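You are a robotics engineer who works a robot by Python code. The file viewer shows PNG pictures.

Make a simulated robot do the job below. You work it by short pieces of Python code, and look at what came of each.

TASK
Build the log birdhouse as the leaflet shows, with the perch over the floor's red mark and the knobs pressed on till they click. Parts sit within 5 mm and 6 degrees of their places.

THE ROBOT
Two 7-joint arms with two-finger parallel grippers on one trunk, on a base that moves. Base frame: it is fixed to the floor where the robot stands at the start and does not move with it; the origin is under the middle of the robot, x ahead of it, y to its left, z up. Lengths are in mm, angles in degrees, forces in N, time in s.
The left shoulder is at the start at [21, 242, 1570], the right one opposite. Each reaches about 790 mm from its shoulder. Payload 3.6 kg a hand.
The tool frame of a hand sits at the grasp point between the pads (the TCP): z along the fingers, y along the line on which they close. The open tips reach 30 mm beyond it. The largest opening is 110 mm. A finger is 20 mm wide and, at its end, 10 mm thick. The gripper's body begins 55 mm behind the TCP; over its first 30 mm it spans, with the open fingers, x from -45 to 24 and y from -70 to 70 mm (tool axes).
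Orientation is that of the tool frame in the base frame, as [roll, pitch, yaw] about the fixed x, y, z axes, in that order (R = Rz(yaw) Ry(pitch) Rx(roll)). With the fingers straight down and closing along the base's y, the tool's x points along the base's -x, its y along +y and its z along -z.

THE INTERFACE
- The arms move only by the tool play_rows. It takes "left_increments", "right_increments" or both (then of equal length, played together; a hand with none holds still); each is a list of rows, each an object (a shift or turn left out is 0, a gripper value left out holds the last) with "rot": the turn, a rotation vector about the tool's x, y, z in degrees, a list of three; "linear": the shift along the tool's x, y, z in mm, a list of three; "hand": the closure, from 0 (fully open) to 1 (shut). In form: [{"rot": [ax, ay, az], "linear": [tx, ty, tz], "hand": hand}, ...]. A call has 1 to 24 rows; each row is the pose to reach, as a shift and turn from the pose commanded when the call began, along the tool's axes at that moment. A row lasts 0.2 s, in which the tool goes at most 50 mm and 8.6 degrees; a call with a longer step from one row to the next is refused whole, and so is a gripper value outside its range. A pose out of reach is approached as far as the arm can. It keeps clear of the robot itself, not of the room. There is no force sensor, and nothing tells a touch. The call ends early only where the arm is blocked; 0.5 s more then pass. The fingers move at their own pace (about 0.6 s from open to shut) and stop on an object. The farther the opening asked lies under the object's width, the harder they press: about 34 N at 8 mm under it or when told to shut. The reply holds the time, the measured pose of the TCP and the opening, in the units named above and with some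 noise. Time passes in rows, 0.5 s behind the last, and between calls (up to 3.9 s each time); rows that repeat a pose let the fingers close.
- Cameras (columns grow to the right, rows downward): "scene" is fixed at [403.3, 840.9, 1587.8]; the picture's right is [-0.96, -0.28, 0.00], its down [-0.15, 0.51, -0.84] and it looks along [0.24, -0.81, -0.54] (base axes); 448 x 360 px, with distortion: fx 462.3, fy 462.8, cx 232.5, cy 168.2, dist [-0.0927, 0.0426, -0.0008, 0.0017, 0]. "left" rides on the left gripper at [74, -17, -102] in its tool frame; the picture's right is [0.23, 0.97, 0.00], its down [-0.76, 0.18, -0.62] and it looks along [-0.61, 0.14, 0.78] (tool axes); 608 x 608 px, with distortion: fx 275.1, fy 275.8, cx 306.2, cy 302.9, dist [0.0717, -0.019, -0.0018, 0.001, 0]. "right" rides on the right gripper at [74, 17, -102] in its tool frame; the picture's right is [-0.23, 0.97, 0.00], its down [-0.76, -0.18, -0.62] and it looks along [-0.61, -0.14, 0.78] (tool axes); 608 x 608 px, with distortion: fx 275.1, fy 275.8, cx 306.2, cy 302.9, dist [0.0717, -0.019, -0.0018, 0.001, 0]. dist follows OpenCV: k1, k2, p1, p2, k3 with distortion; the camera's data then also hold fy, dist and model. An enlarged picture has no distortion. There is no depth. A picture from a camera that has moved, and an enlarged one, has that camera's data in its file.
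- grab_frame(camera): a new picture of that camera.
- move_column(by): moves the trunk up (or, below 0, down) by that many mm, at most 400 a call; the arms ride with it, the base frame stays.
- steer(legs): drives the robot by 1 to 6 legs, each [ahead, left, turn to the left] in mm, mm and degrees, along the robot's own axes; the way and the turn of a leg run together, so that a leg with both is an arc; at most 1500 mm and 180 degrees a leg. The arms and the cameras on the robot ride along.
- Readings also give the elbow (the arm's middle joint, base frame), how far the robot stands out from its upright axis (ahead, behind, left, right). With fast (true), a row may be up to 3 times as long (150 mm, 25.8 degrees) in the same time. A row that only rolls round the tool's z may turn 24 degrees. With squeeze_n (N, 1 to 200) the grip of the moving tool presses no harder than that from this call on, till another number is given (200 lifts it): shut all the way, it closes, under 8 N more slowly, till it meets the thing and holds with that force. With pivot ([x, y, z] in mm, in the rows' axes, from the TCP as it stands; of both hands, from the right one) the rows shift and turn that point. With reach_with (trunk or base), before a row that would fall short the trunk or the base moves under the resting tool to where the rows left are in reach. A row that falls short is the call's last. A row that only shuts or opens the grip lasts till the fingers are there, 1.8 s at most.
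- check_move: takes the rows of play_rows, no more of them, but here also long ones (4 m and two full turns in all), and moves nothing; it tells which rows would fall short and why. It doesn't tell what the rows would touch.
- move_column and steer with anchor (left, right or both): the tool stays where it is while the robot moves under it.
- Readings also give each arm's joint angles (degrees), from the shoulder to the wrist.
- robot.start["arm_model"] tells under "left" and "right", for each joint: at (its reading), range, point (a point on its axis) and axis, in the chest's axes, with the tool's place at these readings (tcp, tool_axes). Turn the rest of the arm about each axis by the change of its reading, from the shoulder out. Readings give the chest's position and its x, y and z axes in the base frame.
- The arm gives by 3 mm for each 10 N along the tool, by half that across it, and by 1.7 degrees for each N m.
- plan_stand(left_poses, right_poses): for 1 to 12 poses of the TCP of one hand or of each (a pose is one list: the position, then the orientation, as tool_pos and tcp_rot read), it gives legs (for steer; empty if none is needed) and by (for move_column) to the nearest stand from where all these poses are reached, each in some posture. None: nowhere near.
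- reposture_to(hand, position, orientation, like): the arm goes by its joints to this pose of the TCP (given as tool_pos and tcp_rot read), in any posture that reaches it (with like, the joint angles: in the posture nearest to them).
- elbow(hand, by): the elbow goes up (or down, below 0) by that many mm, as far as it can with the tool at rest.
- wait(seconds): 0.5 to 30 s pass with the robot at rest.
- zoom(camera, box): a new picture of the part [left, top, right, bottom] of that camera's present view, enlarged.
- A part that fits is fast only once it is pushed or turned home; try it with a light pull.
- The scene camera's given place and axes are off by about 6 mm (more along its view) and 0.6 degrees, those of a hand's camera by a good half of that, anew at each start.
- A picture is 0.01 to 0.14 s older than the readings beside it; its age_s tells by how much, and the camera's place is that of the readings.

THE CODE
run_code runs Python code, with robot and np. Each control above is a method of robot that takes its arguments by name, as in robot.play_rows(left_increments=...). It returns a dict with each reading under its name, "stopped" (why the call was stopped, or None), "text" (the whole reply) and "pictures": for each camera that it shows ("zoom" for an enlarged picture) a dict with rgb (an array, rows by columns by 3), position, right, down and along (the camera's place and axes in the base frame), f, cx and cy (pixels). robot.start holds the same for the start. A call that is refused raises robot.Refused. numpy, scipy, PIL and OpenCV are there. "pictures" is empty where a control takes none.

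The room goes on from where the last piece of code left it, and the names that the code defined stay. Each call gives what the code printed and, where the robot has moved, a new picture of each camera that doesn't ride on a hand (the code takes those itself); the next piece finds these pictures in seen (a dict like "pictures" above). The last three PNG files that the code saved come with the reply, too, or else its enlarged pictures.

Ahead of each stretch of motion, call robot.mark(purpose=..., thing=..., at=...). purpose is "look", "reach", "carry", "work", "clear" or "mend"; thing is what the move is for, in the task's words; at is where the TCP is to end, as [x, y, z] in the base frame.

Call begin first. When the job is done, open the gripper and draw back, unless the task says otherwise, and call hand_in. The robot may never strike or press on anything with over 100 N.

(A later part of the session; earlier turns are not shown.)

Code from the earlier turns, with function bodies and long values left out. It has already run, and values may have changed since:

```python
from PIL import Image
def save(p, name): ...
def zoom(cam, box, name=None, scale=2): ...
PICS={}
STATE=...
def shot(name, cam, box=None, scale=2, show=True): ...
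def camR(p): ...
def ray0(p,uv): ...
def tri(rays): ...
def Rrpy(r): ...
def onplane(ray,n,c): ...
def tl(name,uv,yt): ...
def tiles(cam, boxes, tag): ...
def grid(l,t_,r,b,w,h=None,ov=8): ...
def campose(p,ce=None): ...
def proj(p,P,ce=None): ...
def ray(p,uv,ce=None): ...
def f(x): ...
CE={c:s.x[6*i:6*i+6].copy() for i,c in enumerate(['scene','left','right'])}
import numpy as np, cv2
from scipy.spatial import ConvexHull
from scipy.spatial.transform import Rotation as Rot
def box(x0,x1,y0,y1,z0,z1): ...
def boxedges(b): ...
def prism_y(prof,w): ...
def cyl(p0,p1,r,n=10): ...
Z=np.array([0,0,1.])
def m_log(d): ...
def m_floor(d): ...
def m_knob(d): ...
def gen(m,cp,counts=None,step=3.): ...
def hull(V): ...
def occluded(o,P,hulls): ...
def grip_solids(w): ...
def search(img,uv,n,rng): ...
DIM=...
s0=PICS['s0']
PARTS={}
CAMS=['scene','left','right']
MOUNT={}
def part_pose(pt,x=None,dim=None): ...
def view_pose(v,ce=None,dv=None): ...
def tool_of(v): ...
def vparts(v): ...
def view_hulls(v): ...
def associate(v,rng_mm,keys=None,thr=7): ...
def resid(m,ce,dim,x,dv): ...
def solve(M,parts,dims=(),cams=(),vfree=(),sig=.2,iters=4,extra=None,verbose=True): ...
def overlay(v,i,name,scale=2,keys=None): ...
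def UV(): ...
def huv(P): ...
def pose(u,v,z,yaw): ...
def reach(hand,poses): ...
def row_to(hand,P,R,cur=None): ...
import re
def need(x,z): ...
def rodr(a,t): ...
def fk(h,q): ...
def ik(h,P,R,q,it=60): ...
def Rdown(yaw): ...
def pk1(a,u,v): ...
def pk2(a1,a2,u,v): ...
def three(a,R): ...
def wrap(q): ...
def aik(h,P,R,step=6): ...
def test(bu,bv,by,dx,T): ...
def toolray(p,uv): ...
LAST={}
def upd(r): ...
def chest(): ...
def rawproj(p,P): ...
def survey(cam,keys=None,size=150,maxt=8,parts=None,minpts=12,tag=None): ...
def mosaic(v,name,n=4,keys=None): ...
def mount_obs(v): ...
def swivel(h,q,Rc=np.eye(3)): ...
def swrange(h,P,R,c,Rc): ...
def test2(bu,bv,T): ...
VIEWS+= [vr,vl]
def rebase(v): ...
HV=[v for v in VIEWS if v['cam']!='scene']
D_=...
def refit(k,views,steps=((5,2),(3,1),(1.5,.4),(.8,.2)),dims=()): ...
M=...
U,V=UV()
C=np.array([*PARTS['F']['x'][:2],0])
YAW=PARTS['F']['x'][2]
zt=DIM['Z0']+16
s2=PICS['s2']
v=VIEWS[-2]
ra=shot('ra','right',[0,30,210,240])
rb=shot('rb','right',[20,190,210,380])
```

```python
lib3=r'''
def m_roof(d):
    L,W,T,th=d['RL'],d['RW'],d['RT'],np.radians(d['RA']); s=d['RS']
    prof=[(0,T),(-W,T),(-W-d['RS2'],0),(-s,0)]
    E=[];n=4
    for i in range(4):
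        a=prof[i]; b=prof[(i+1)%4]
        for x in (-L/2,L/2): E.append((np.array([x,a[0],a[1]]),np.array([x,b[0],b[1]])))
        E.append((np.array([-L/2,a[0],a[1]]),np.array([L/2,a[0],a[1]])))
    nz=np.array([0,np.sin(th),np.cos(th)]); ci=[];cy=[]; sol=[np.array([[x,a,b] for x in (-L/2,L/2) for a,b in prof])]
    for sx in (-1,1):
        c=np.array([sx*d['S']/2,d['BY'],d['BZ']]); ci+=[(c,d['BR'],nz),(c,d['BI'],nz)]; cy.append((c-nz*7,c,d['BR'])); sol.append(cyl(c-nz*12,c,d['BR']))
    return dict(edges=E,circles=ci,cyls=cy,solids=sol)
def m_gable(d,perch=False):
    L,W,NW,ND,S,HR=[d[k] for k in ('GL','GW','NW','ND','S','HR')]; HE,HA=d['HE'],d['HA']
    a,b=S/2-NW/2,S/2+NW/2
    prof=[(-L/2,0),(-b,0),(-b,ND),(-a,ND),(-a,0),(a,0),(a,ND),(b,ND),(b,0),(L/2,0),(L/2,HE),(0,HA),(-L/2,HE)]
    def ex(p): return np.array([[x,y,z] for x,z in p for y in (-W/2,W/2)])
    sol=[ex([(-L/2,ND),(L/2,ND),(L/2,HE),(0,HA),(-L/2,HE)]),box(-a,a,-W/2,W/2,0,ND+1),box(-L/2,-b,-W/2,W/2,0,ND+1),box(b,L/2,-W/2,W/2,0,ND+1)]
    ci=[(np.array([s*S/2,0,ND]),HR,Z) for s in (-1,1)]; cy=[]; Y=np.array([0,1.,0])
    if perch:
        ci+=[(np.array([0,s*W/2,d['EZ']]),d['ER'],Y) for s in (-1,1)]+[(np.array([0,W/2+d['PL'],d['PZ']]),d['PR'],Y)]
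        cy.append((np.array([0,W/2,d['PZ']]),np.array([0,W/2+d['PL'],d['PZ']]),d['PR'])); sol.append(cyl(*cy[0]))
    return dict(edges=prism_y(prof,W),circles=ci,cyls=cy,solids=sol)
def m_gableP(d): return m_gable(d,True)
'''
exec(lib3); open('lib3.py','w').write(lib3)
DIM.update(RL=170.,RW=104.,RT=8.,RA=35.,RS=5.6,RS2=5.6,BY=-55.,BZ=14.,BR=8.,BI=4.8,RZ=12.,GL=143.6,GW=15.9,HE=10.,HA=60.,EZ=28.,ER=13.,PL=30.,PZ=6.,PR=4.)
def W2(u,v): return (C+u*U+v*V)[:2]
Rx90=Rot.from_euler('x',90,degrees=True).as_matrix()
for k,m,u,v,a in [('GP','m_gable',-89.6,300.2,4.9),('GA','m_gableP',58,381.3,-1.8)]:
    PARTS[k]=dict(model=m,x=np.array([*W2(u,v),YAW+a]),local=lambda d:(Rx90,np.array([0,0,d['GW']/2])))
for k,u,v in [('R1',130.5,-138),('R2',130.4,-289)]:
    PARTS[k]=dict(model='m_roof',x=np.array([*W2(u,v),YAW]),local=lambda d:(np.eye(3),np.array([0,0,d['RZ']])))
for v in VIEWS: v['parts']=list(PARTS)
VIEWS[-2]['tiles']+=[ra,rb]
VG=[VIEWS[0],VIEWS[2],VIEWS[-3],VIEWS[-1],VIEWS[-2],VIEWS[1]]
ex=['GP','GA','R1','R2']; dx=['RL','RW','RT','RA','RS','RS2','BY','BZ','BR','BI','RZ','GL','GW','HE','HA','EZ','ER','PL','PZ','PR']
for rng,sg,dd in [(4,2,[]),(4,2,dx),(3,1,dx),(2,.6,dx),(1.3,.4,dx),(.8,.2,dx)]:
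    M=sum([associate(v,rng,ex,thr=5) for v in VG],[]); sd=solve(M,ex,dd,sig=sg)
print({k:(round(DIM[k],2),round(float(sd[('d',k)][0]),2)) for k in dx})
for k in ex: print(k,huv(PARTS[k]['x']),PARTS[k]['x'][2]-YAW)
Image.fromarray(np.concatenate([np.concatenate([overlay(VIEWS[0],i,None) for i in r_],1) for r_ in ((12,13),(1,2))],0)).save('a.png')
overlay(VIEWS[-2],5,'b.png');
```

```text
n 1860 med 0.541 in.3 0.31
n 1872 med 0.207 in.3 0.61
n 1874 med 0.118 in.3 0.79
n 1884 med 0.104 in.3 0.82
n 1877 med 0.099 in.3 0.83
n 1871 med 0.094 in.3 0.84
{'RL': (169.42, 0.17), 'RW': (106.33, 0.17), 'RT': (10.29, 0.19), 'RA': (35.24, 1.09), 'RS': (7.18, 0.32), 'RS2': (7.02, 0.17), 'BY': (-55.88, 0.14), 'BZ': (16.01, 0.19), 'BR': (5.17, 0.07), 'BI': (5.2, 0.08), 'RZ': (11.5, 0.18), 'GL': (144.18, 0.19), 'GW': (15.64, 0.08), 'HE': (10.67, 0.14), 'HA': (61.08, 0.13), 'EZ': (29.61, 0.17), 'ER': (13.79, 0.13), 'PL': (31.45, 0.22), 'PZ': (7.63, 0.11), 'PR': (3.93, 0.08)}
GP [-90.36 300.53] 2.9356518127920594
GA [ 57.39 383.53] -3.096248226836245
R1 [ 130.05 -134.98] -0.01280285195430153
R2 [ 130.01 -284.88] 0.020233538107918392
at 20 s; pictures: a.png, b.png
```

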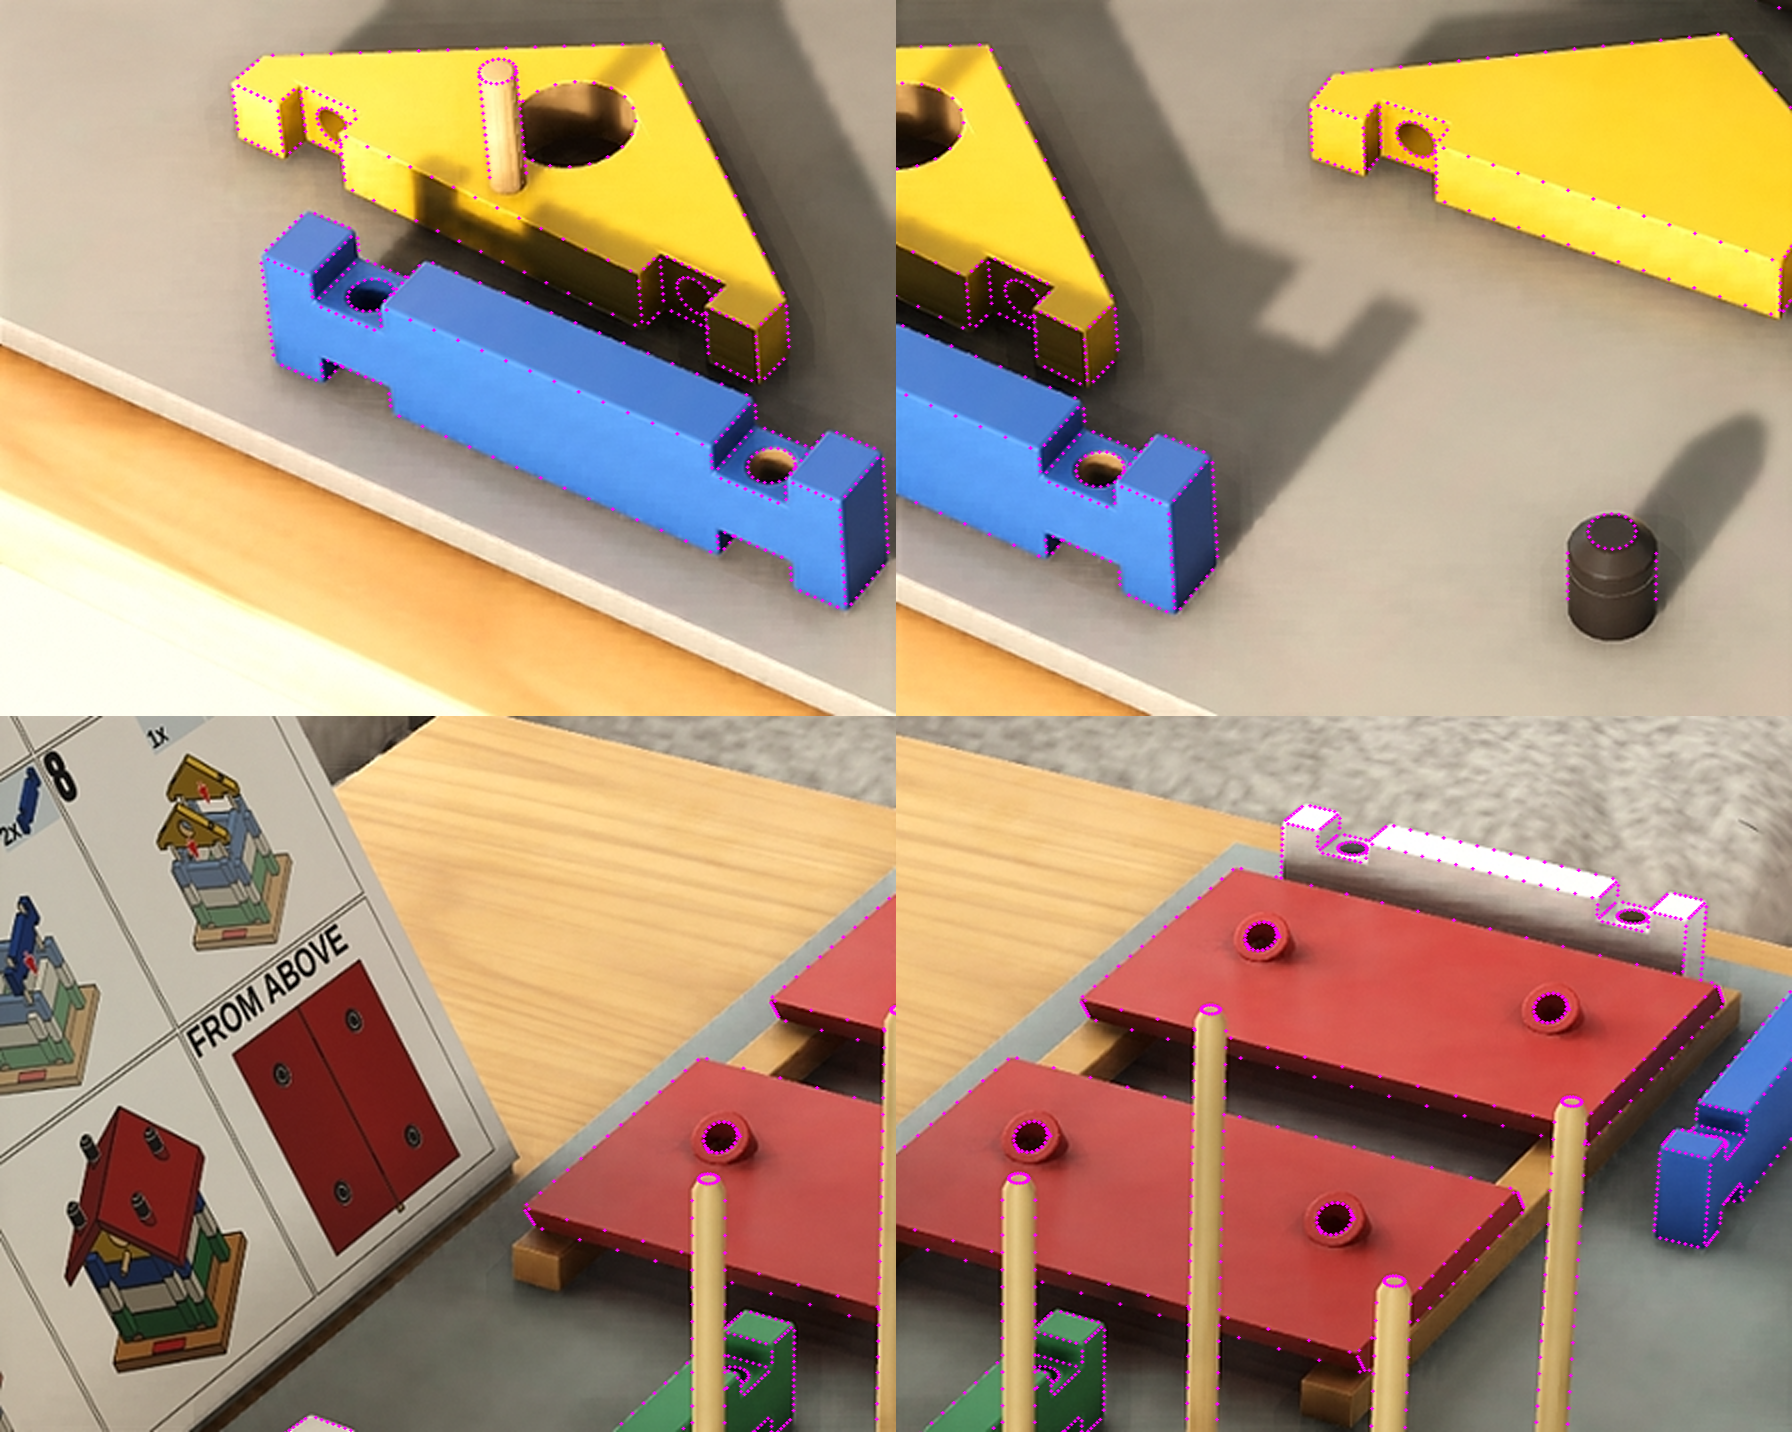

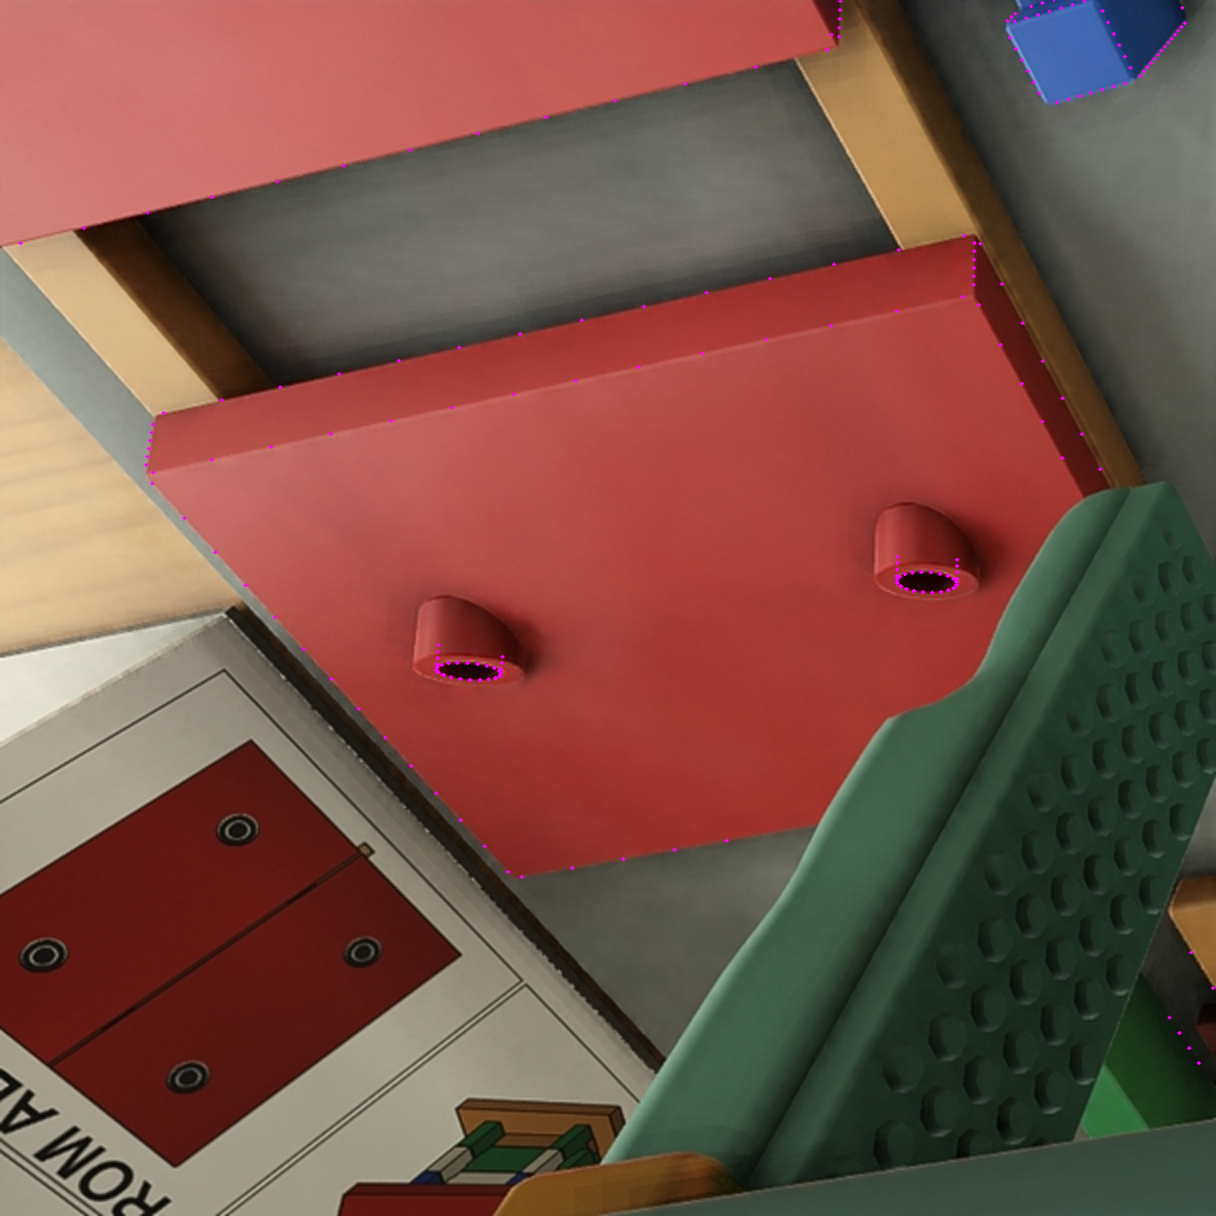

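```python
lib4=r'''
def Rtool(hx):  # fingers down, tool x at heading hx (base frame)
    return Rrpy([180,0,hx])
def meas(h): return STATE[h][0].copy(),Rrpy(STATE[h][1])
def W3(u,v,z): return C+u*U+v*V+np.array([0,0,z])
def slerp(R0,R1,t,rv=None):
    rv=Rot.from_matrix(R1@R0.T).as_rotvec() if rv is None else rv
    return Rot.from_rotvec(rv*t).as_matrix()@R0
def ang(R0,R1): return np.degrees(np.linalg.norm(Rot.from_matrix(R0.T@R1).as_rotvec()))
def path(start,wps,vmax=46,wmax=8.0,acc=22,v_end=6,v0=8):
    """start=(p,R,w). wps: dicts p,[R],[w],[r]=corner radius,[v]=max mm/row on the leg to it."""
    N=[dict(p=np.array(start[0],float),R=start[1],w=start[2])]
    for w in wps:
        n=dict(w); n['p']=np.array(w['p'],float); n.setdefault('R',N[-1]['R']); n.setdefault('w',N[-1]['w']); N.append(n)
    Ls=[max(np.linalg.norm(N[i+1]['p']-N[i]['p']),ang(N[i]['R'],N[i+1]['R'])*.5,1e-3) for i in range(len(N)-1)]
    S=np.concatenate([[0],np.cumsum(Ls)]); rad=[0]*len(N)
    for i in range(1,len(N)-1): rad[i]=min(N[i].get('r',30),Ls[i-1]*(.5 if i>1 else .9),Ls[i]*(.5 if i<len(N)-2 else .9))
    RV=[Rot.from_matrix(N[i+1]['R']@N[i]['R'].T).as_rotvec() for i in range(len(Ls))]
    def lin(s):
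        i=min(max(np.searchsorted(S,s,side='right')-1,0),len(Ls)-1); t=(s-S[i])/Ls[i]
        return N[i]['p']+(N[i+1]['p']-N[i]['p'])*t,slerp(N[i]['R'],None,t,RV[i]),N[i]['w']+(N[i+1]['w']-N[i]['w'])*t,N[i+1].get('v',vmax)
    def at(s):
        p,R,w,v=lin(s)
        for i in range(1,len(N)-1):
            if rad[i]>0 and abs(s-S[i])<rad[i]:
                t=(s-S[i]+rad[i])/(2*rad[i]); a=lin(S[i]-rad[i]); b=lin(S[i]+rad[i])
                p=(1-t)**2*a[0]+2*t*(1-t)*N[i]['p']+t*t*b[0]
                R=slerp(slerp(a[1],N[i]['R'],t),slerp(N[i]['R'],b[1],t),t)
        return p,R,w,v
    ss=np.linspace(0,S[-1],int(S[-1]/1.)+30); Q=[at(s) for s in ss]
    dp=np.array([np.linalg.norm(Q[i+1][0]-Q[i][0]) for i in range(len(Q)-1)]); da=np.array([ang(Q[i][1],Q[i+1][1]) for i in range(len(Q)-1)])
    dl=np.maximum(np.maximum(dp,da*vmax/wmax),1e-6); vl=np.array([min(vmax,Q[i+1][3]*dl[i]/max(dp[i],1e-6)) for i in range(len(dl))])
    vl[0]=min(vl[0],v0); vl[-1]=min(vl[-1],v_end)
    for i in range(1,len(vl)): vl[i]=min(vl[i],np.sqrt(vl[i-1]**2+2*acc*dl[i]))
    for i in range(len(vl)-2,-1,-1): vl[i]=min(vl[i],np.sqrt(vl[i+1]**2+2*acc*dl[i]))
    T=np.concatenate([[0],np.cumsum(dl/vl)]); n=max(1,int(np.ceil(T[-1]-.02)))
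    return [at(np.interp(t,T,ss))[:3] for t in np.linspace(0,T[-1],n+1)[1:]]
def mkrows(h,poses,cmd=None):
    p0,R0=(cmd or CMD[h])[:2]
    return [dict(linear=(R0.T@(p-p0)).round(3).tolist(),rot=np.degrees(Rot.from_matrix(R0.T@R).as_rotvec()).round(4).tolist(),hand=float(np.clip(round(1-w/110,4),0,1))) for p,R,w in poses]
def pad(P):
    n=max(len(v) for v in P.values()); return {h:list(v)+[v[-1]]*(n-len(v)) for h,v in P.items()}
def check(**P):
    P=pad(P); n=len(next(iter(P.values()))); idx=sorted(set(np.linspace(0,n-1,min(n,24)).round().astype(int)))
    t=robot.check_move(**{h+'_increments':mkrows(h,[v[i] for i in idx]) for h,v in P.items()})['text']; print('check',n,'rows:',t); return t
def report():
    c,Rc=chest()
    for h in ('left','right'):
        p,R=meas(h); print(f" {h[0]} uvz {np.array([*huv(p),p[2]])} w {LAST[h+'_grip_width']} err {p-CMD[h][0]} {np.degrees(Rot.from_matrix(R@CMD[h][1].T).as_rotvec())} q {np.array(LAST[h+'_joint angles']).round(0)} elb {np.array([*huv(LAST[h+'_elbow']),LAST[h+'_elbow'][2]]).round(0)} sw {swivel(h,LAST[h+'_joint angles'],Rc):.0f}")
    print(' t',LAST['time'],'chest',huv(c),c[2])
def play(opts=None,**P):
    P=pad(P); n=len(next(iter(P.values()))); k=int(np.ceil(n/24)); cuts=np.linspace(0,n,k+1).round().astype(int)
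    for a,b in zip(cuts[:-1],cuts[1:]):
        r=upd(robot.play_rows(**{h+'_increments':mkrows(h,v[a:b]) for h,v in P.items()},**(opts or {})))
        odd=[l for l in r['text'].split('\n') if not re.match(r'(time|left_|right_|trunk travel|robot x|stands out|chest )',l)]
        for h,v in P.items(): CMD[h]=(v[b-1][0].copy(),v[b-1][1].copy(),v[b-1][2])
        if r['stopped'] or odd:
            print('!!',r['stopped'],odd); report(); return False
    report(); return True
def body_solids(h,w):
    sg=-1 if h=='left' else 1
    S=[box(-24,24,-51.5,51.5,-100,-55),box(-46,-24,-20,20,-95,-60),cyl([0,0,-132],[0,0,-97],35.5,20),cyl([0,0,-250],[0,0,-132],44,16),
       box(30,64,sg*2,sg*22,-130,-111),box(62,92,sg*1,sg*33,-122,-91)]
    for s in (-1,1): S+=[box(-10,10,s*w/2,s*(w/2+10),3,30),box(-11,11,s*w/2,s*(w/2+14),-45,3),box(-13,13,s*w/2,s*(w/2+16),-70,-42)]
    return S
def surf(V,d=3.):
    H=ConvexHull(V); out=[]
    for s in H.simplices:
        a,b,c=V[s]; n=int(max(np.linalg.norm(b-a),np.linalg.norm(c-a),np.linalg.norm(c-b))/d)+1
        i,j=np.meshgrid(np.arange(n+1),np.arange(n+1)); m=i+j<=n
        out.append(a+np.outer(i[m]/n,b-a)+np.outer(j[m]/n,c-a))
    P=np.concatenate(out); return P[np.unique(np.round(P/(d*.7)),axis=0,return_index=True)[1]]
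_SC={}
def body_pts(h,w):
    key=(h,round(w))
    if key not in _SC: _SC[key]=np.concatenate([surf(s,4. if i==3 else 2.5) for i,s in enumerate(body_solids(h,round(w)))])
    return _SC[key]
def world_solids(skip=()):
    out=[]
    for k,pt in PARTS.items():
        if k in skip or pt.get('off'): continue
        R,t=part_pose(pt); out+=[(k,s@R.T+t) for s in globals()[pt['model']](DIM)['solids']]
    out.append(('table',np.array([W3(u,v,z) for u in (-198,450) for v in (-490,490) for z in (600,DIM['Z0'])])))
    out.append(('leaflet',np.array([W3(u,v,z) for v in (-186,225) for u,z in ((244,776),(398,1038),(410,1038),(410,776))])))
    for u0 in (40,206): out.append(('rail',np.array([W3(u,v,z) for u in (u0,u0+15) for v in (-415,-128) for z in (776,788)])))
    for a,b,c_,d in ((-96,-85,-43,43),(85,96,-43,43),(-43,43,85,96),(-43,43,-96,-85)): out.append(('cleat',np.array([W3(u,v,z) for u in (a,b) for v in (c_,d) for z in (776,785)])))
    return out
def clear(h,poses,skip=(),held=None,start=None,thr=15,wmin=0,other=True):
    Sx=world_solids(skip); o='left' if h=='right' else 'right'
    if other is not False:
        po,Ro,wo=CMD[o] if other is True else other; Sx+=[('other hand',s@Ro.T+po) for s in body_solids(o,wo)]
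    S=[(k,hull(s),s.min(0)-thr,s.max(0)+thr) for k,s in Sx]
    hp=None
    if held: hp=np.concatenate([surf(s,2.5) for s in globals()[PARTS[held[0]]['model']](DIM)['solids']])@held[1].T+held[2]
    seq=[start or CMD[h]]+list(poses); best={}
    for i in range(1,len(seq)):
        for t in (.34,.67,1):
            p=seq[i-1][0]*(1-t)+seq[i][0]*t; R=slerp(seq[i-1][1],seq[i][1],t); w=max(seq[i][2],wmin)
            for lab,B in (('hand',body_pts(h,w)),('held',hp)):
                if B is None: continue
                Wp=B@R.T+p; lo,hi=Wp.min(0),Wp.max(0)
                for k,eq,a,b in S:
                    if (lo>b).any() or (hi<a).any(): continue
                    m=((Wp>a)&(Wp<b)).all(1)
                    if not m.any(): continue
                    d=(Wp[m]@eq[:,:3].T+eq[:,3]).max(1).min()
                    if d<best.get((lab,k),(thr,))[0]: best[(lab,k)]=(round(float(d),1),i)
    print('clear',h,best); return best
'''
exec(lib4); open('lib4.py','w').write(lib4)
DIM['BR']=8.5
CMD={'left':(STATE['left'][0].copy(),Rtool(77.8),110.),'right':(STATE['right'][0].copy(),Rtool(-102.2),110.)}
def loggrasp(k,hx,g,off=5):
    x=PARTS[k]['x']; a=x[2]+180*round((hx-x[2])/180); R=Rtool(a)
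    return np.array([x[0],x[1],DIM['Z0']+DIM['H']-g+30])+off*R[:,0],R
Pg,Rg=loggrasp('G3',77,12)
pl=path(CMD['left'],[dict(p=[Pg[0],Pg[1],1000],R=Rg,w=38,r=45),dict(p=Pg+[0,0,25],r=0),dict(p=Pg,v=16)])
clear('left',pl); check(left=pl); print(len(pl),Pg)
```

```text
clear left {('hand', 'F'): (7.8, 10), ('hand', 'G3'): (11.1, 10), ('hand', 'cleat'): (9.1, 10)}
check 10 rows: every row is in reach
10 [ 769.91 -344.6   824.1 ]
at 20 s; pictures: scene
```

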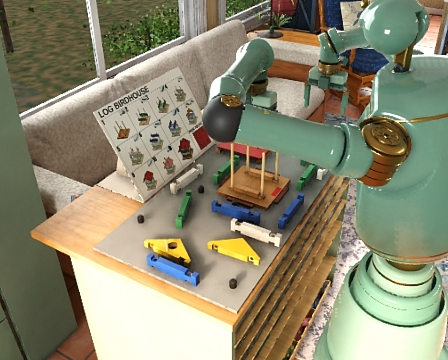

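```python
robot.mark(purpose='reach',thing='green log',at=Pg.round().tolist())
play(left=pl)
v=rebase(survey('left',keys=['G3','F'],maxt=4,size=170)); v['vsig']=np.array([.3]*3+[2]*3)
for rng,sg in [(2,.8),(1,.3),(.6,.15)]:
    M=associate(v,rng); solve(M,[],vfree=[v],sig=sg,verbose=rng<.7)
print(v['dv']); save(v['full'],'a.png'); mosaic(v,'b.png')
```

```text
!! None ["left joints allow a turn about the tool's z of: [170.0, -200.0]"]
 l uvz [114.58 -27.51 822.7 ] w 37.9 err [-1.41 -1.4  -1.4 ] [0.22 0.05 0.03] q [  90.    1.  -90.   58.  110. -102.   -2.] elb [ -79.  179. 1051.] sw 83
 r uvz [-111.63 -268.19  986.6 ] w 110.1 err [-0.8  0.9 -1.9] [-0.29  0.06 -0.1 ] q [ 107.   65.  -81.  140.  141. -118.   26.] elb [-219. -560. 1135.] sw 87
 t 23.1 chest [-390.76  -28.22] 1124.1
n 169 med 0.038 in.3 0.97
[-0.   -0.01  0.02  0.11  0.75  0.56]
at 23 s; pictures: scene, a.png, b.png
```

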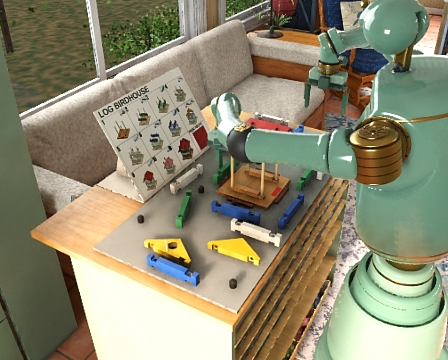

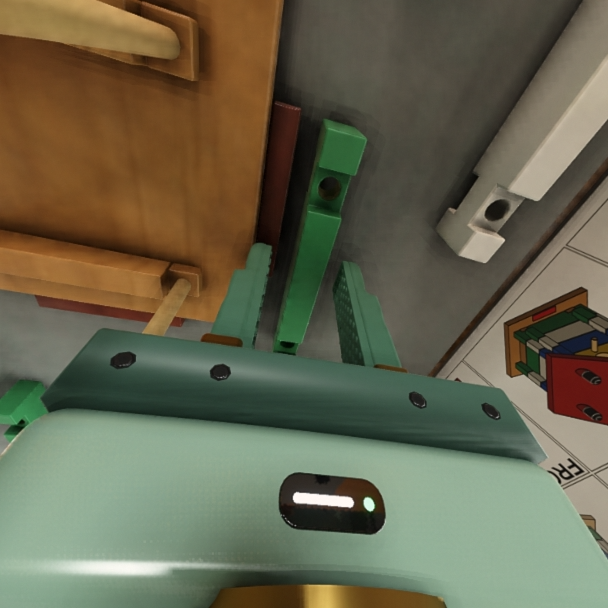

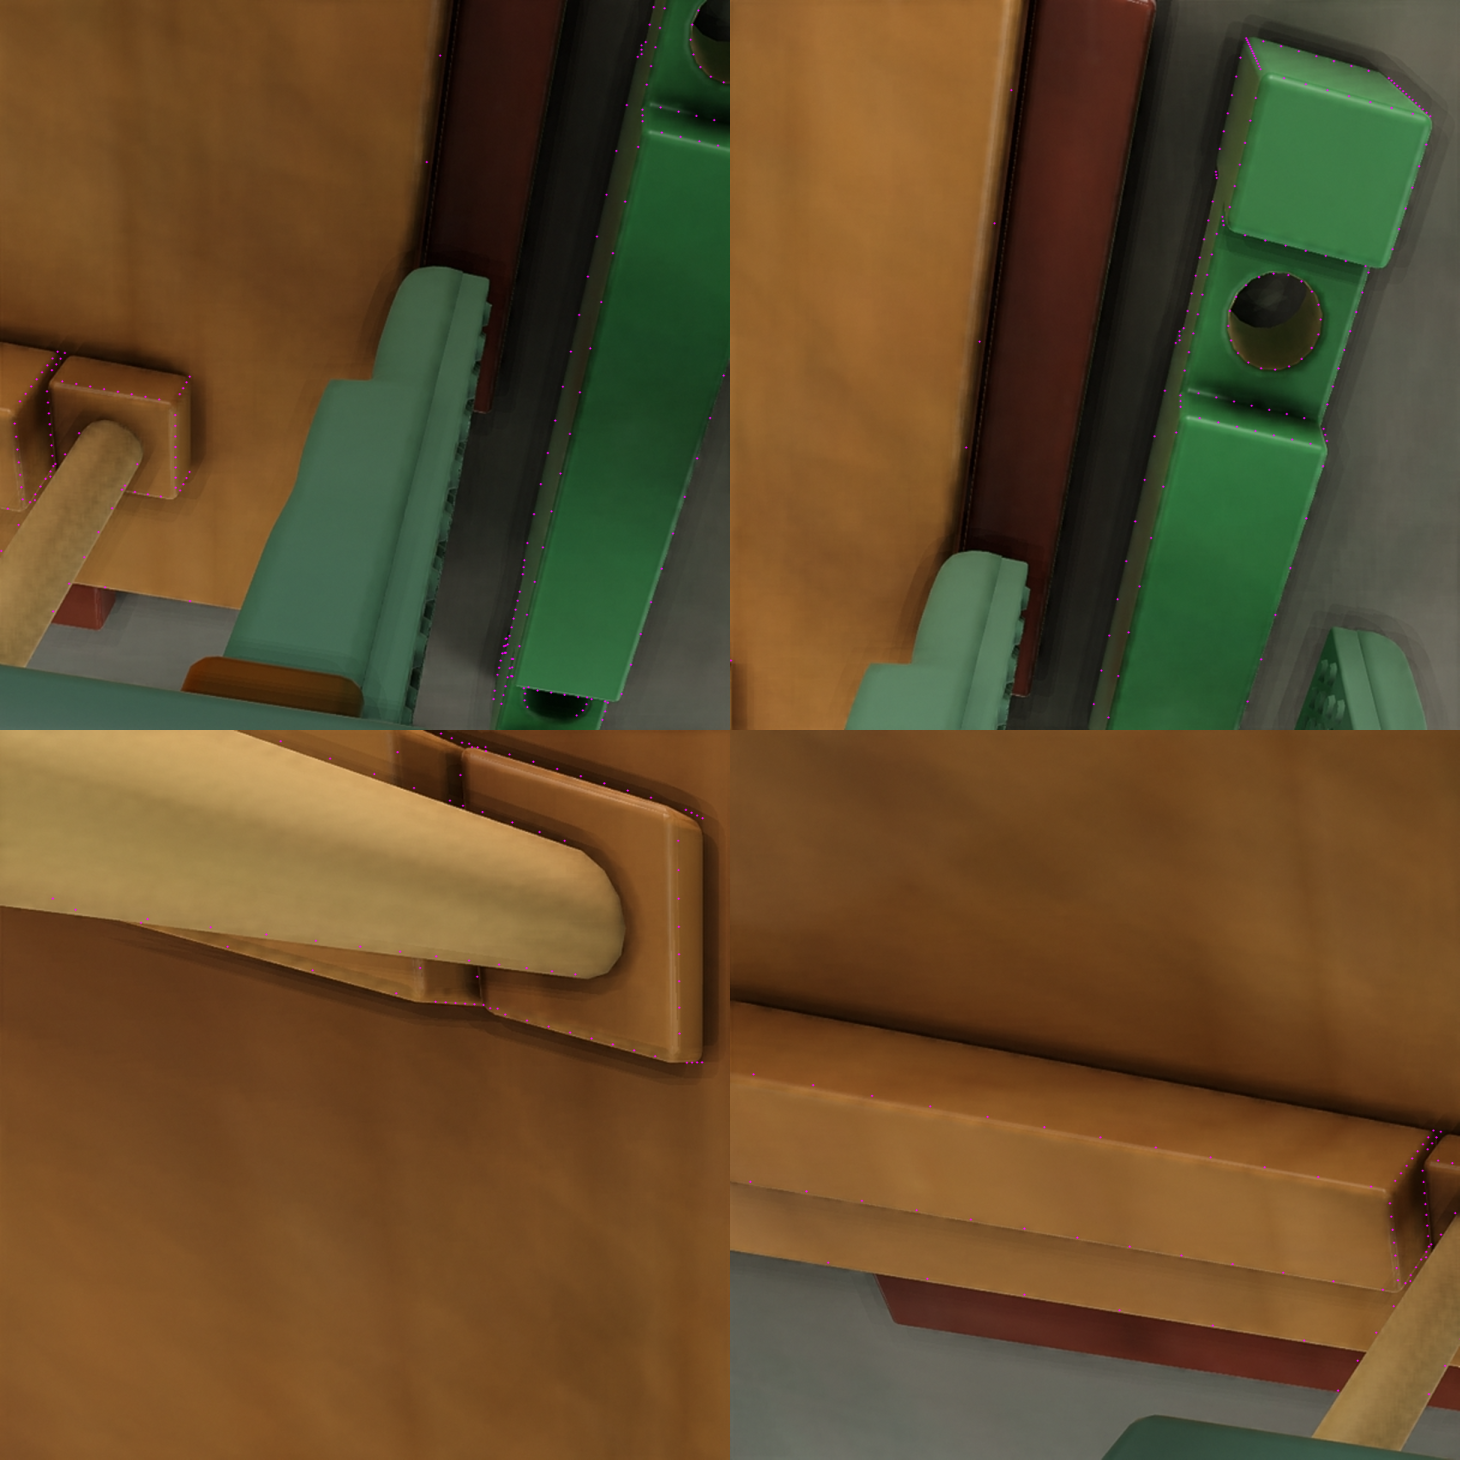

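```python
src=open('lib2.py').read()
src=src.replace("""        if (q[:,2]<10).any(): continue
        vis=~occluded(o,W,H)
""","""        bad=q[:,2]<15; q[bad,2]=15
        vis=~occluded(o,W,H)&~bad
""")
open('lib2.py','w').write(src); _M=dict(MOUNT); exec(src); MOUNT.update(_M)
src=open('lib4.py').read()
src=src.replace("|stands out|chest )'","|stands out|chest |(left|right) joints allow)'")
src=src.replace("""    report(); return True""","""    report()
    for h in P:
        if rezero: CMD[h]=(STATE[h][0].copy(),CMD[h][1],CMD[h][2])
    return True""").replace("def play(opts=None,**P):","def play(opts=None,rezero=True,**P):")
open('lib4.py','w').write(src); exec(src)
def tool_true(v):
    R,t=tool_of(v); o,_=campose(v['tiles'][0]); dv=v.get('dv',np.zeros(6)); dR=Rot.from_rotvec(np.radians(dv[:3])).as_matrix()
    return dR@R,o+dv[3:]+dR@(t-o)
def inhand(v,k):
    R,t=tool_true(v); Rp,tp=part_pose(PARTS[k]); return R.T@Rp,R.T@(tp-t)
for rng,sg in [(1.5,.5),(1,.3),(.6,.15)]:
    M=associate(v,rng); solve(M,[],vfree=[v],sig=sg,verbose=rng<.7)
print(v['dv']); Rh,th=inhand(v,'G3'); print(Rh,th); VIEWS.append(v); HV.append(v)
CMD['left']=(STATE['left'][0].copy(),CMD['left'][1],38.); CMD['right']=(STATE['right'][0].copy(),CMD['right'][1],110.)
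ZT=DIM['Z0']+DIM['FT']+DIM['DH']; print(ZT)
Rt=Rtool(YAW+90); p0=CMD['left'][0]
Pt=W3(50,0,ZT+9+th[2])-Rt[:,0]*th[0]
pl=[(p0,CMD['left'][1],0.)]+path((p0,CMD['left'][1],0.),[dict(p=[p0[0],p0[1],Pt[2]+8],r=35),dict(p=Pt,R=Rt)])
clear('left',pl,skip=['G3'],held=('G3',Rh,th),wmin=16); check(left=pl)
```

```text
n 310 med 0.06 in.3 0.94
[ 0.01 -0.17 -0.06 -0.18  0.85  0.79]
[[ 1. -0.  0.]
 [-0. -1.  0.]
 [ 0. -0. -1.]] [-4.37  1.16 47.49]
943.0438478115595
clear left {('hand', 'F'): (9.2, 1), ('hand', 'cleat'): (7.7, 1), ('held', 'table'): (-1.1, 1), ('held', 'cleat'): (11.8, 2), ('held', 'F'): (10.7, 8)}
check 8 rows: every row is in reach
at 23 s; pictures: scene
```

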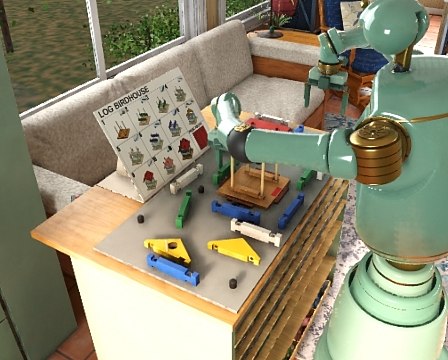

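```python
robot.mark(purpose='carry',thing='green log',at=Pt.round().tolist())
play(left=pl)
OLD={}
def set6(k,R,t,sig=None):
    if k not in OLD: OLD[k]=dict(PARTS[k])
    PARTS[k]=dict(model=PARTS[k]['model'],x=np.array([*t,0,0,0.]),R0=R.copy())
    if sig is not None: PARTS[k]['prior']=(PARTS[k]['x'].copy(),np.array(sig,float))
def fitview(v,keys,steps=((2,.8),(1,.3),(.6,.15))):
    v['vsig']=np.array([.15]*3+[1.5]*3); v['dv']=np.zeros(6)
    for rng,sg in steps:
        M=associate(v,rng,keys); sd=solve(M,[],vfree=[v],sig=sg,verbose=rng==steps[-1][0])
    print(' view dv',v['dv'],'sd',sd[('v',v['tag'])])
def fitheld(v,k,Rh,th,sig=(1.5,1.5,1.5,1,1,1),steps=((2,.8),(1,.3),(.6,.15))):
    R,t=tool_true(v); set6(k,R@Rh,t+R@th,sig)
    for rng,sg in steps:
        M=associate(v,rng,[k],thr=5); sd=solve(M,[k],sig=sg,verbose=rng==steps[-1][0])
    Rh2,th2=inhand(v,k); print(' in hand',th2,np.degrees(Rot.from_matrix(Rh2@Rh.T).as_rotvec()),'sd',sd[('p',k)])
    return Rh2,th2
def holes(k,pts):
    R,t=part_pose(PARTS[k]); return [np.array([*huv(R@p+t),(R@p+t)[2]]) for p in pts]
LH=[np.array([s*50,0,7.5]) for s in (1,-1)]
Rh=np.diag([1.,-1,-1]); th[1]=0
p,R=meas('left'); set6('G3',R@Rh,p+R@th)
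v=rebase(survey('left',keys=['G3','F'],maxt=7,size=140))
fitview(v,[k for k in PARTS if k!='G3']); Rh,th=fitheld(v,'G3',Rh,th); print(holes('G3',LH))
save(v['full'],'a.png'); mosaic(v,'b.png')
```

```text
l uvz [  49.17    4.48 1001.3 ] w 14.9 err [-0.78  0.29  1.76] [ 0.22  0.05 -0.08] q [ 112.   14.  -89.   86.  138. -117.   20.] elb [ -79.  247. 1171.] sw 93
 r uvz [-111.49 -268.36  986.5 ] w 110.1 err [ 0.1 -0.2 -0.1] [-0.29  0.06 -0.1 ] q [ 107.   65.  -81.  140.  141. -119.   26.] elb [-217. -558. 1133.] sw 87
 t 25.6 chest [-390.63  -29.22] 1122.8
n 511 med 0.064 in.3 0.9
 view dv [ 0.04 -0.14 -0.04  0.37  0.66  1.07] sd [0.03 0.03 0.02 0.15 0.14 0.15]
n 114 med 0.053 in.3 0.92
 in hand [-4.6  -0.04 49.17] [-0.08 -0.09  0.14] sd [0.17 0.2  0.65 0.41 0.29 0.15]
[array([ 49.74,  50.92, 960.78]), array([ 49.28, -49.08, 960.46])]
at 26 s; pictures: scene, a.png, b.png
```

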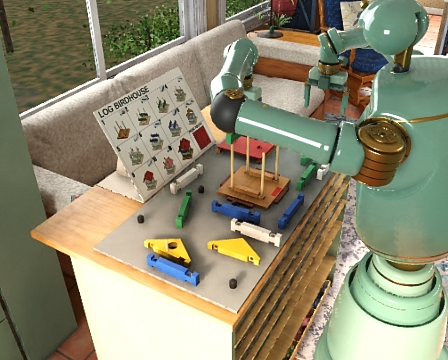

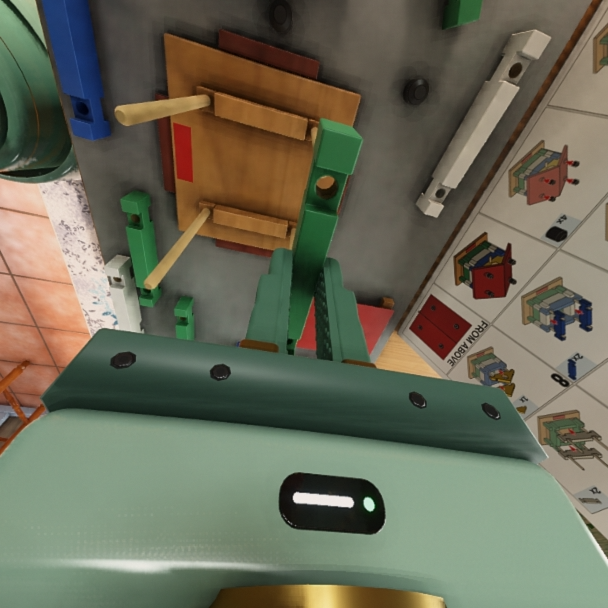

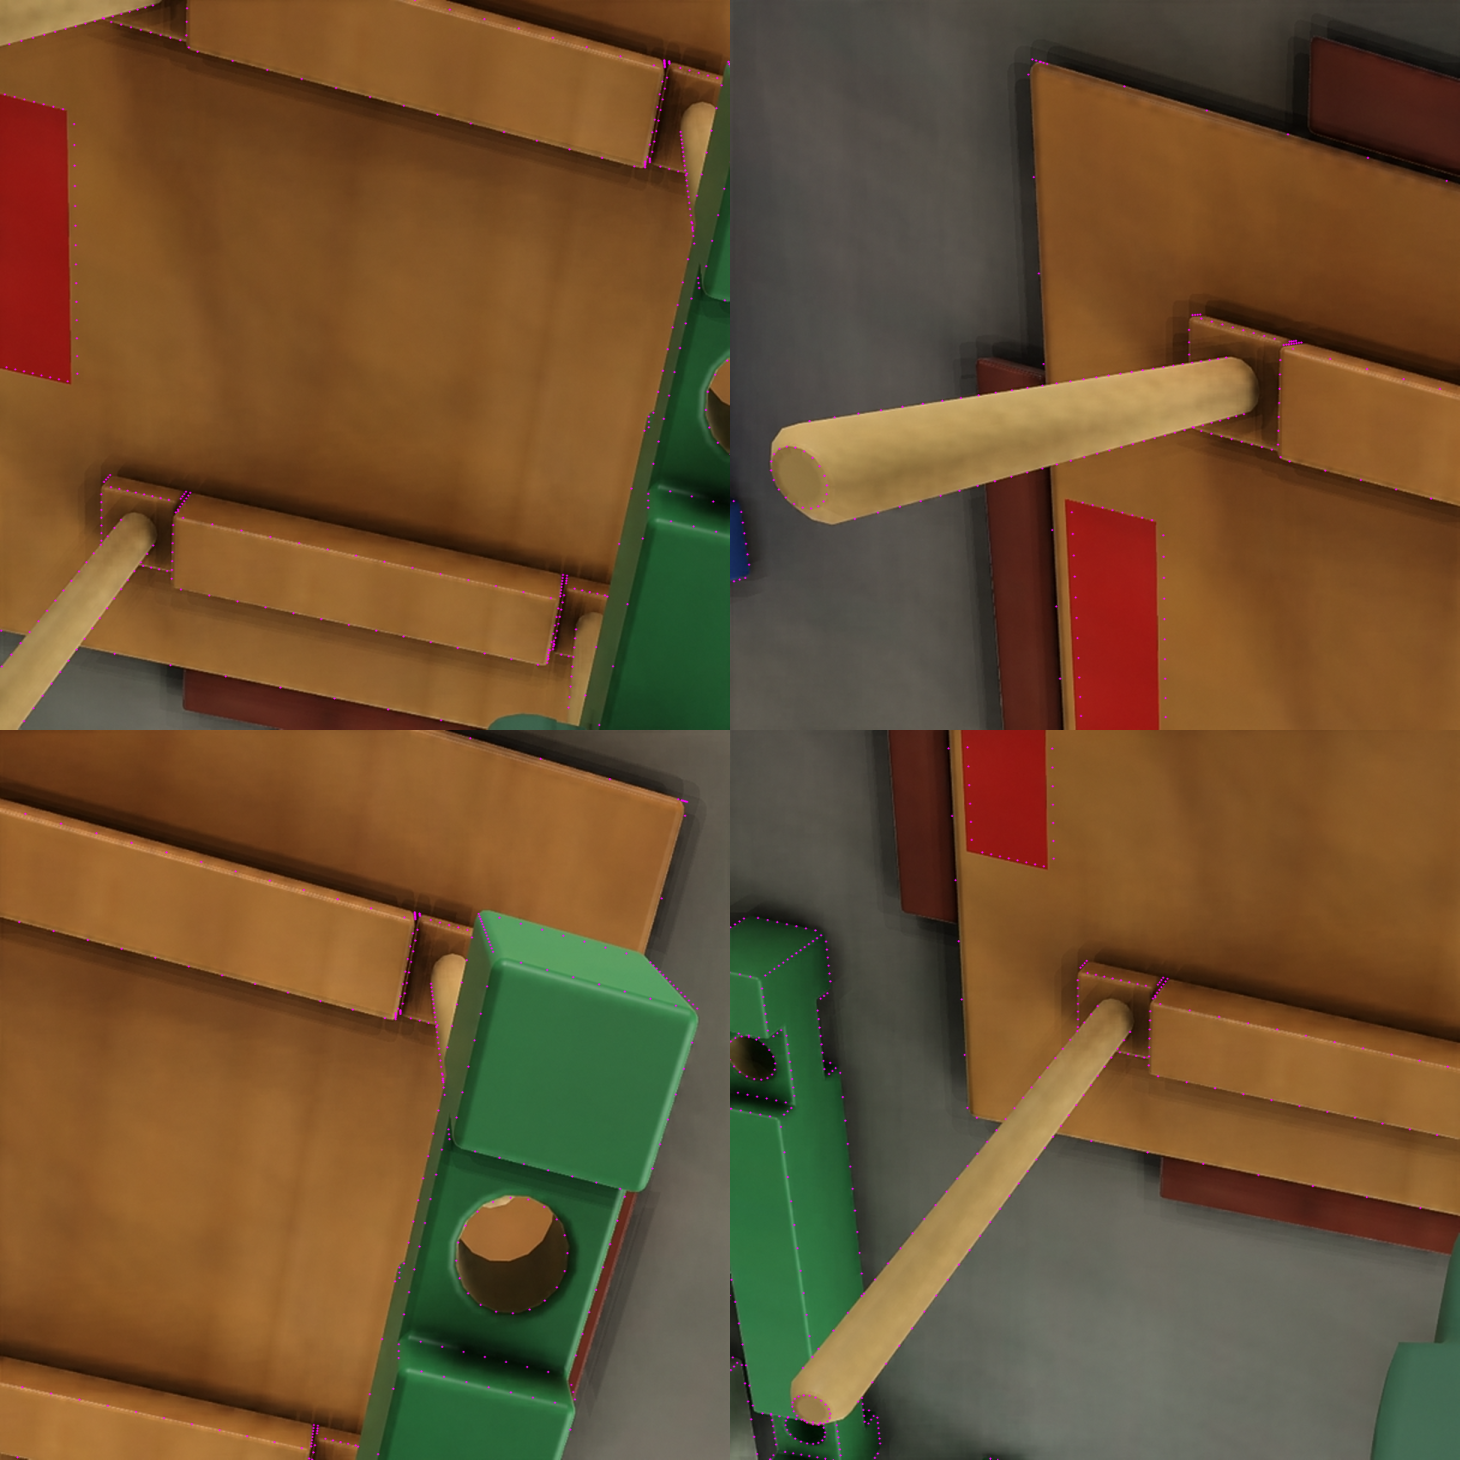

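```python
def target_tool(h,v,k,Rtar,ttar,rotw=(0.5,0.5,1)):
    """commanded tool pose that brings held part k (as measured in view v) to pose (Rtar,ttar)"""
    Rp,tp=part_pose(PARTS[k]); R,t=tool_true(v)
    rv=Rot.from_matrix(Rtar@Rp.T).as_rotvec()*np.array(rotw); dR=Rot.from_rotvec(rv).as_matrix()
    t2=ttar+dR@(t-tp); print(' corr uvz',np.array([(t2-t)@U,(t2-t)@V,(t2-t)[2]]),'rot',np.degrees(rv))
    return CMD[h][0]+(t2-t),dR@CMD[h][1]
def Rz(a): return Rot.from_euler('z',a,degrees=True).as_matrix()
ZF=DIM['Z0']+DIM['FT']
Pa,Ra=target_tool('left',v,'G3',Rz(YAW+90),W3(50,0,ZT))   # log bottom level with the tips
pl=path(CMD['left'],[dict(p=Pa+[0,0,2],R=Ra,r=2,v=8),dict(p=Pa-[0,0,14],v=7,r=0),dict(p=Pa-[0,0,26],v=14)]); print(len(pl))
robot.mark(purpose='carry',thing='green log',at=(Pa-[0,0,ZT-ZF-2]).round().tolist())
play(left=pl,rezero=False)
p,R=meas('left'); set6('G3',R@Rh,p+R@th)
v=rebase(survey('left',keys=['G3','F'],maxt=6,size=140))
fitview(v,[k for k in PARTS if k!='G3']); Rh,th=fitheld(v,'G3',Rh,th); print(holes('G3',LH))
shot('h','left',[275,135,375,235])
```

```text
corr uvz [  0.5   -0.87 -10.08] rot [-0.08  0.07  0.27]
5
 l uvz [ 50.81   3.62 963.8 ] w 14.9 err [ 1.11 -0.24 -1.42] [ 0.25 -0.21  0.05] q [ 107.   15.  -90.   87.  131. -114.   20.] elb [ -77.  250. 1146.] sw 91
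 r uvz [-111.56 -268.07  986.7 ] w 110.1 err [0.1 0.1 0.1] [-0.29  0.06 -0.1 ] q [ 107.   65.  -81.  140.  141. -119.   26.] elb [-220. -557. 1134.] sw 87
 t 27.0 chest [-390.77  -29.05] 1122.8
n 665 med 0.067 in.3 0.91
 view dv [ 0.    0.06  0.03 -0.17  1.63 -0.22] sd [0.02 0.02 0.02 0.11 0.1  0.12]
n 102 med 0.032 in.3 0.94
 in hand [-4.59  0.02 49.74] [ 0.08  0.23 -0.06] sd [0.21 0.2  0.67 0.41 0.29 0.22]
[array([ 50.05,  50.69, 921.62]), array([ 50.52, -49.3 , 921.03])]
at 27 s; pictures: scene, h.png
```

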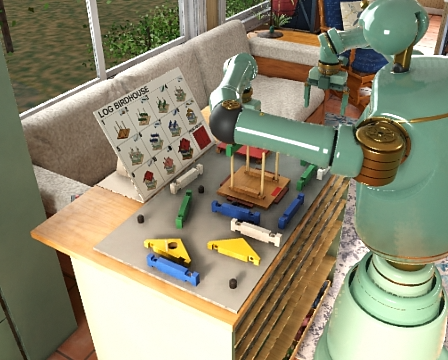

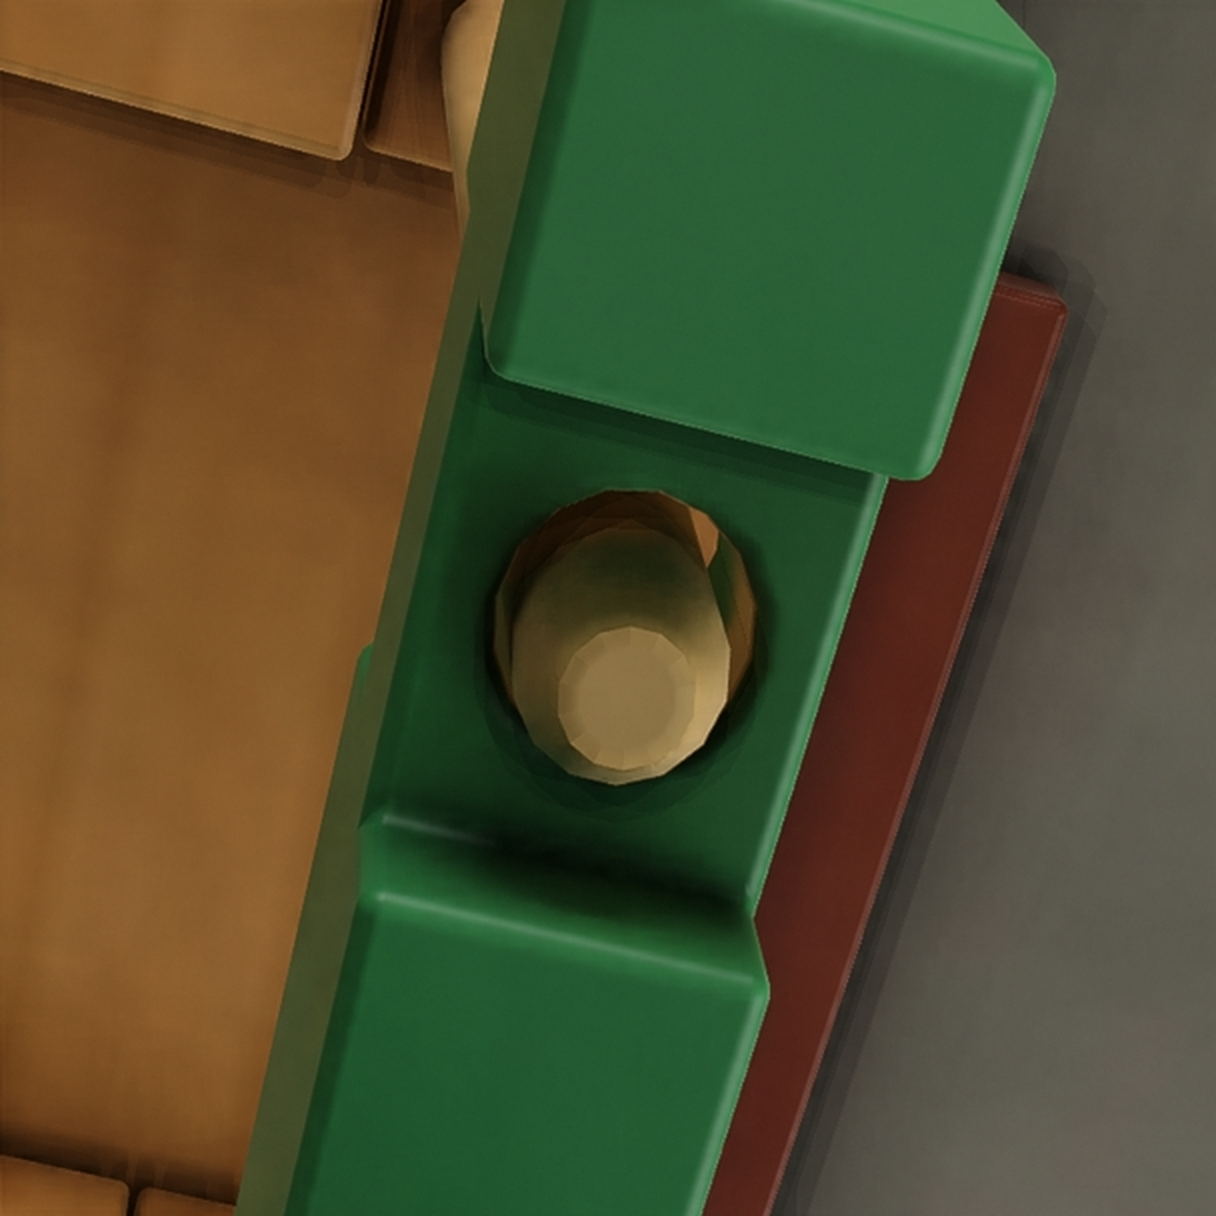

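```python
Pa,Ra=target_tool('left',v,'G3',Rz(YAW+90),W3(50,0,ZF+1.2))
pl=path(CMD['left'],[dict(p=[Pa[0],Pa[1],CMD['left'][0][2]-20],R=Ra,r=5,v=30),dict(p=Pa,v=32)],v_end=4,acc=14)
clear('left',pl,skip=['G3'],wmin=16)
pl+=[(Pa,Ra,36.)]; print(len(pl))
play(left=pl,rezero=False)
set6('G3',Rz(YAW+90),W3(50,0,ZF+.9),(1,1,2,1,1,1))
v=rebase(survey('left',keys=['G3','F'],maxt=5,size=160))
fitview(v,[k for k in PARTS if k!='G3']); refit('G3',[v],((2,.8),(1,.3),(.6,.15))); print(holes('G3',LH),ZF+8.4)
save(v['full'],'a.png'); shot('sz','scene',[205,120,295,195])
```

```text
corr uvz [  -0.26   -0.59 -126.38] rot [-0.16  0.06 -0.27]
clear left {('hand', 'F'): (3.3, 4)}
7
 l uvz [ 51.02   3.57 836.7 ] w 35.6 err [ 1.69  0.18 -2.13] [ 0.4   0.14 -0.08] q [  92.   14.  -92.   85.  112. -104.   13.] elb [ -82.  248. 1060.] sw 85
 r uvz [-111.63 -268.19  986.7 ] w 110.1 err [0.  0.  0.1] [-0.29  0.06 -0.1 ] q [ 107.   65.  -81.  140.  141. -119.   26.] elb [-220. -557. 1134.] sw 87
 t 28.7 chest [-390.85  -29.17] 1122.8
n 243 med 0.068 in.3 0.92
 view dv [ 0.04 -0.13 -0.01 -0.23  1.24  0.37] sd [0.09 0.06 0.05 0.13 0.23 0.22]
n 148 med 0.078 in.3 0.86
G3 [ 712.33 -304.75  788.39   -0.03   -0.15   -0.11] [0.08 0.18 0.31 0.26 0.24 0.07]
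[array([ 50.68,  50.14, 795.9 ]), array([ 50.49, -49.86, 795.89])] 794.6553722620845
at 29 s; pictures: scene, a.png, sz.png
```

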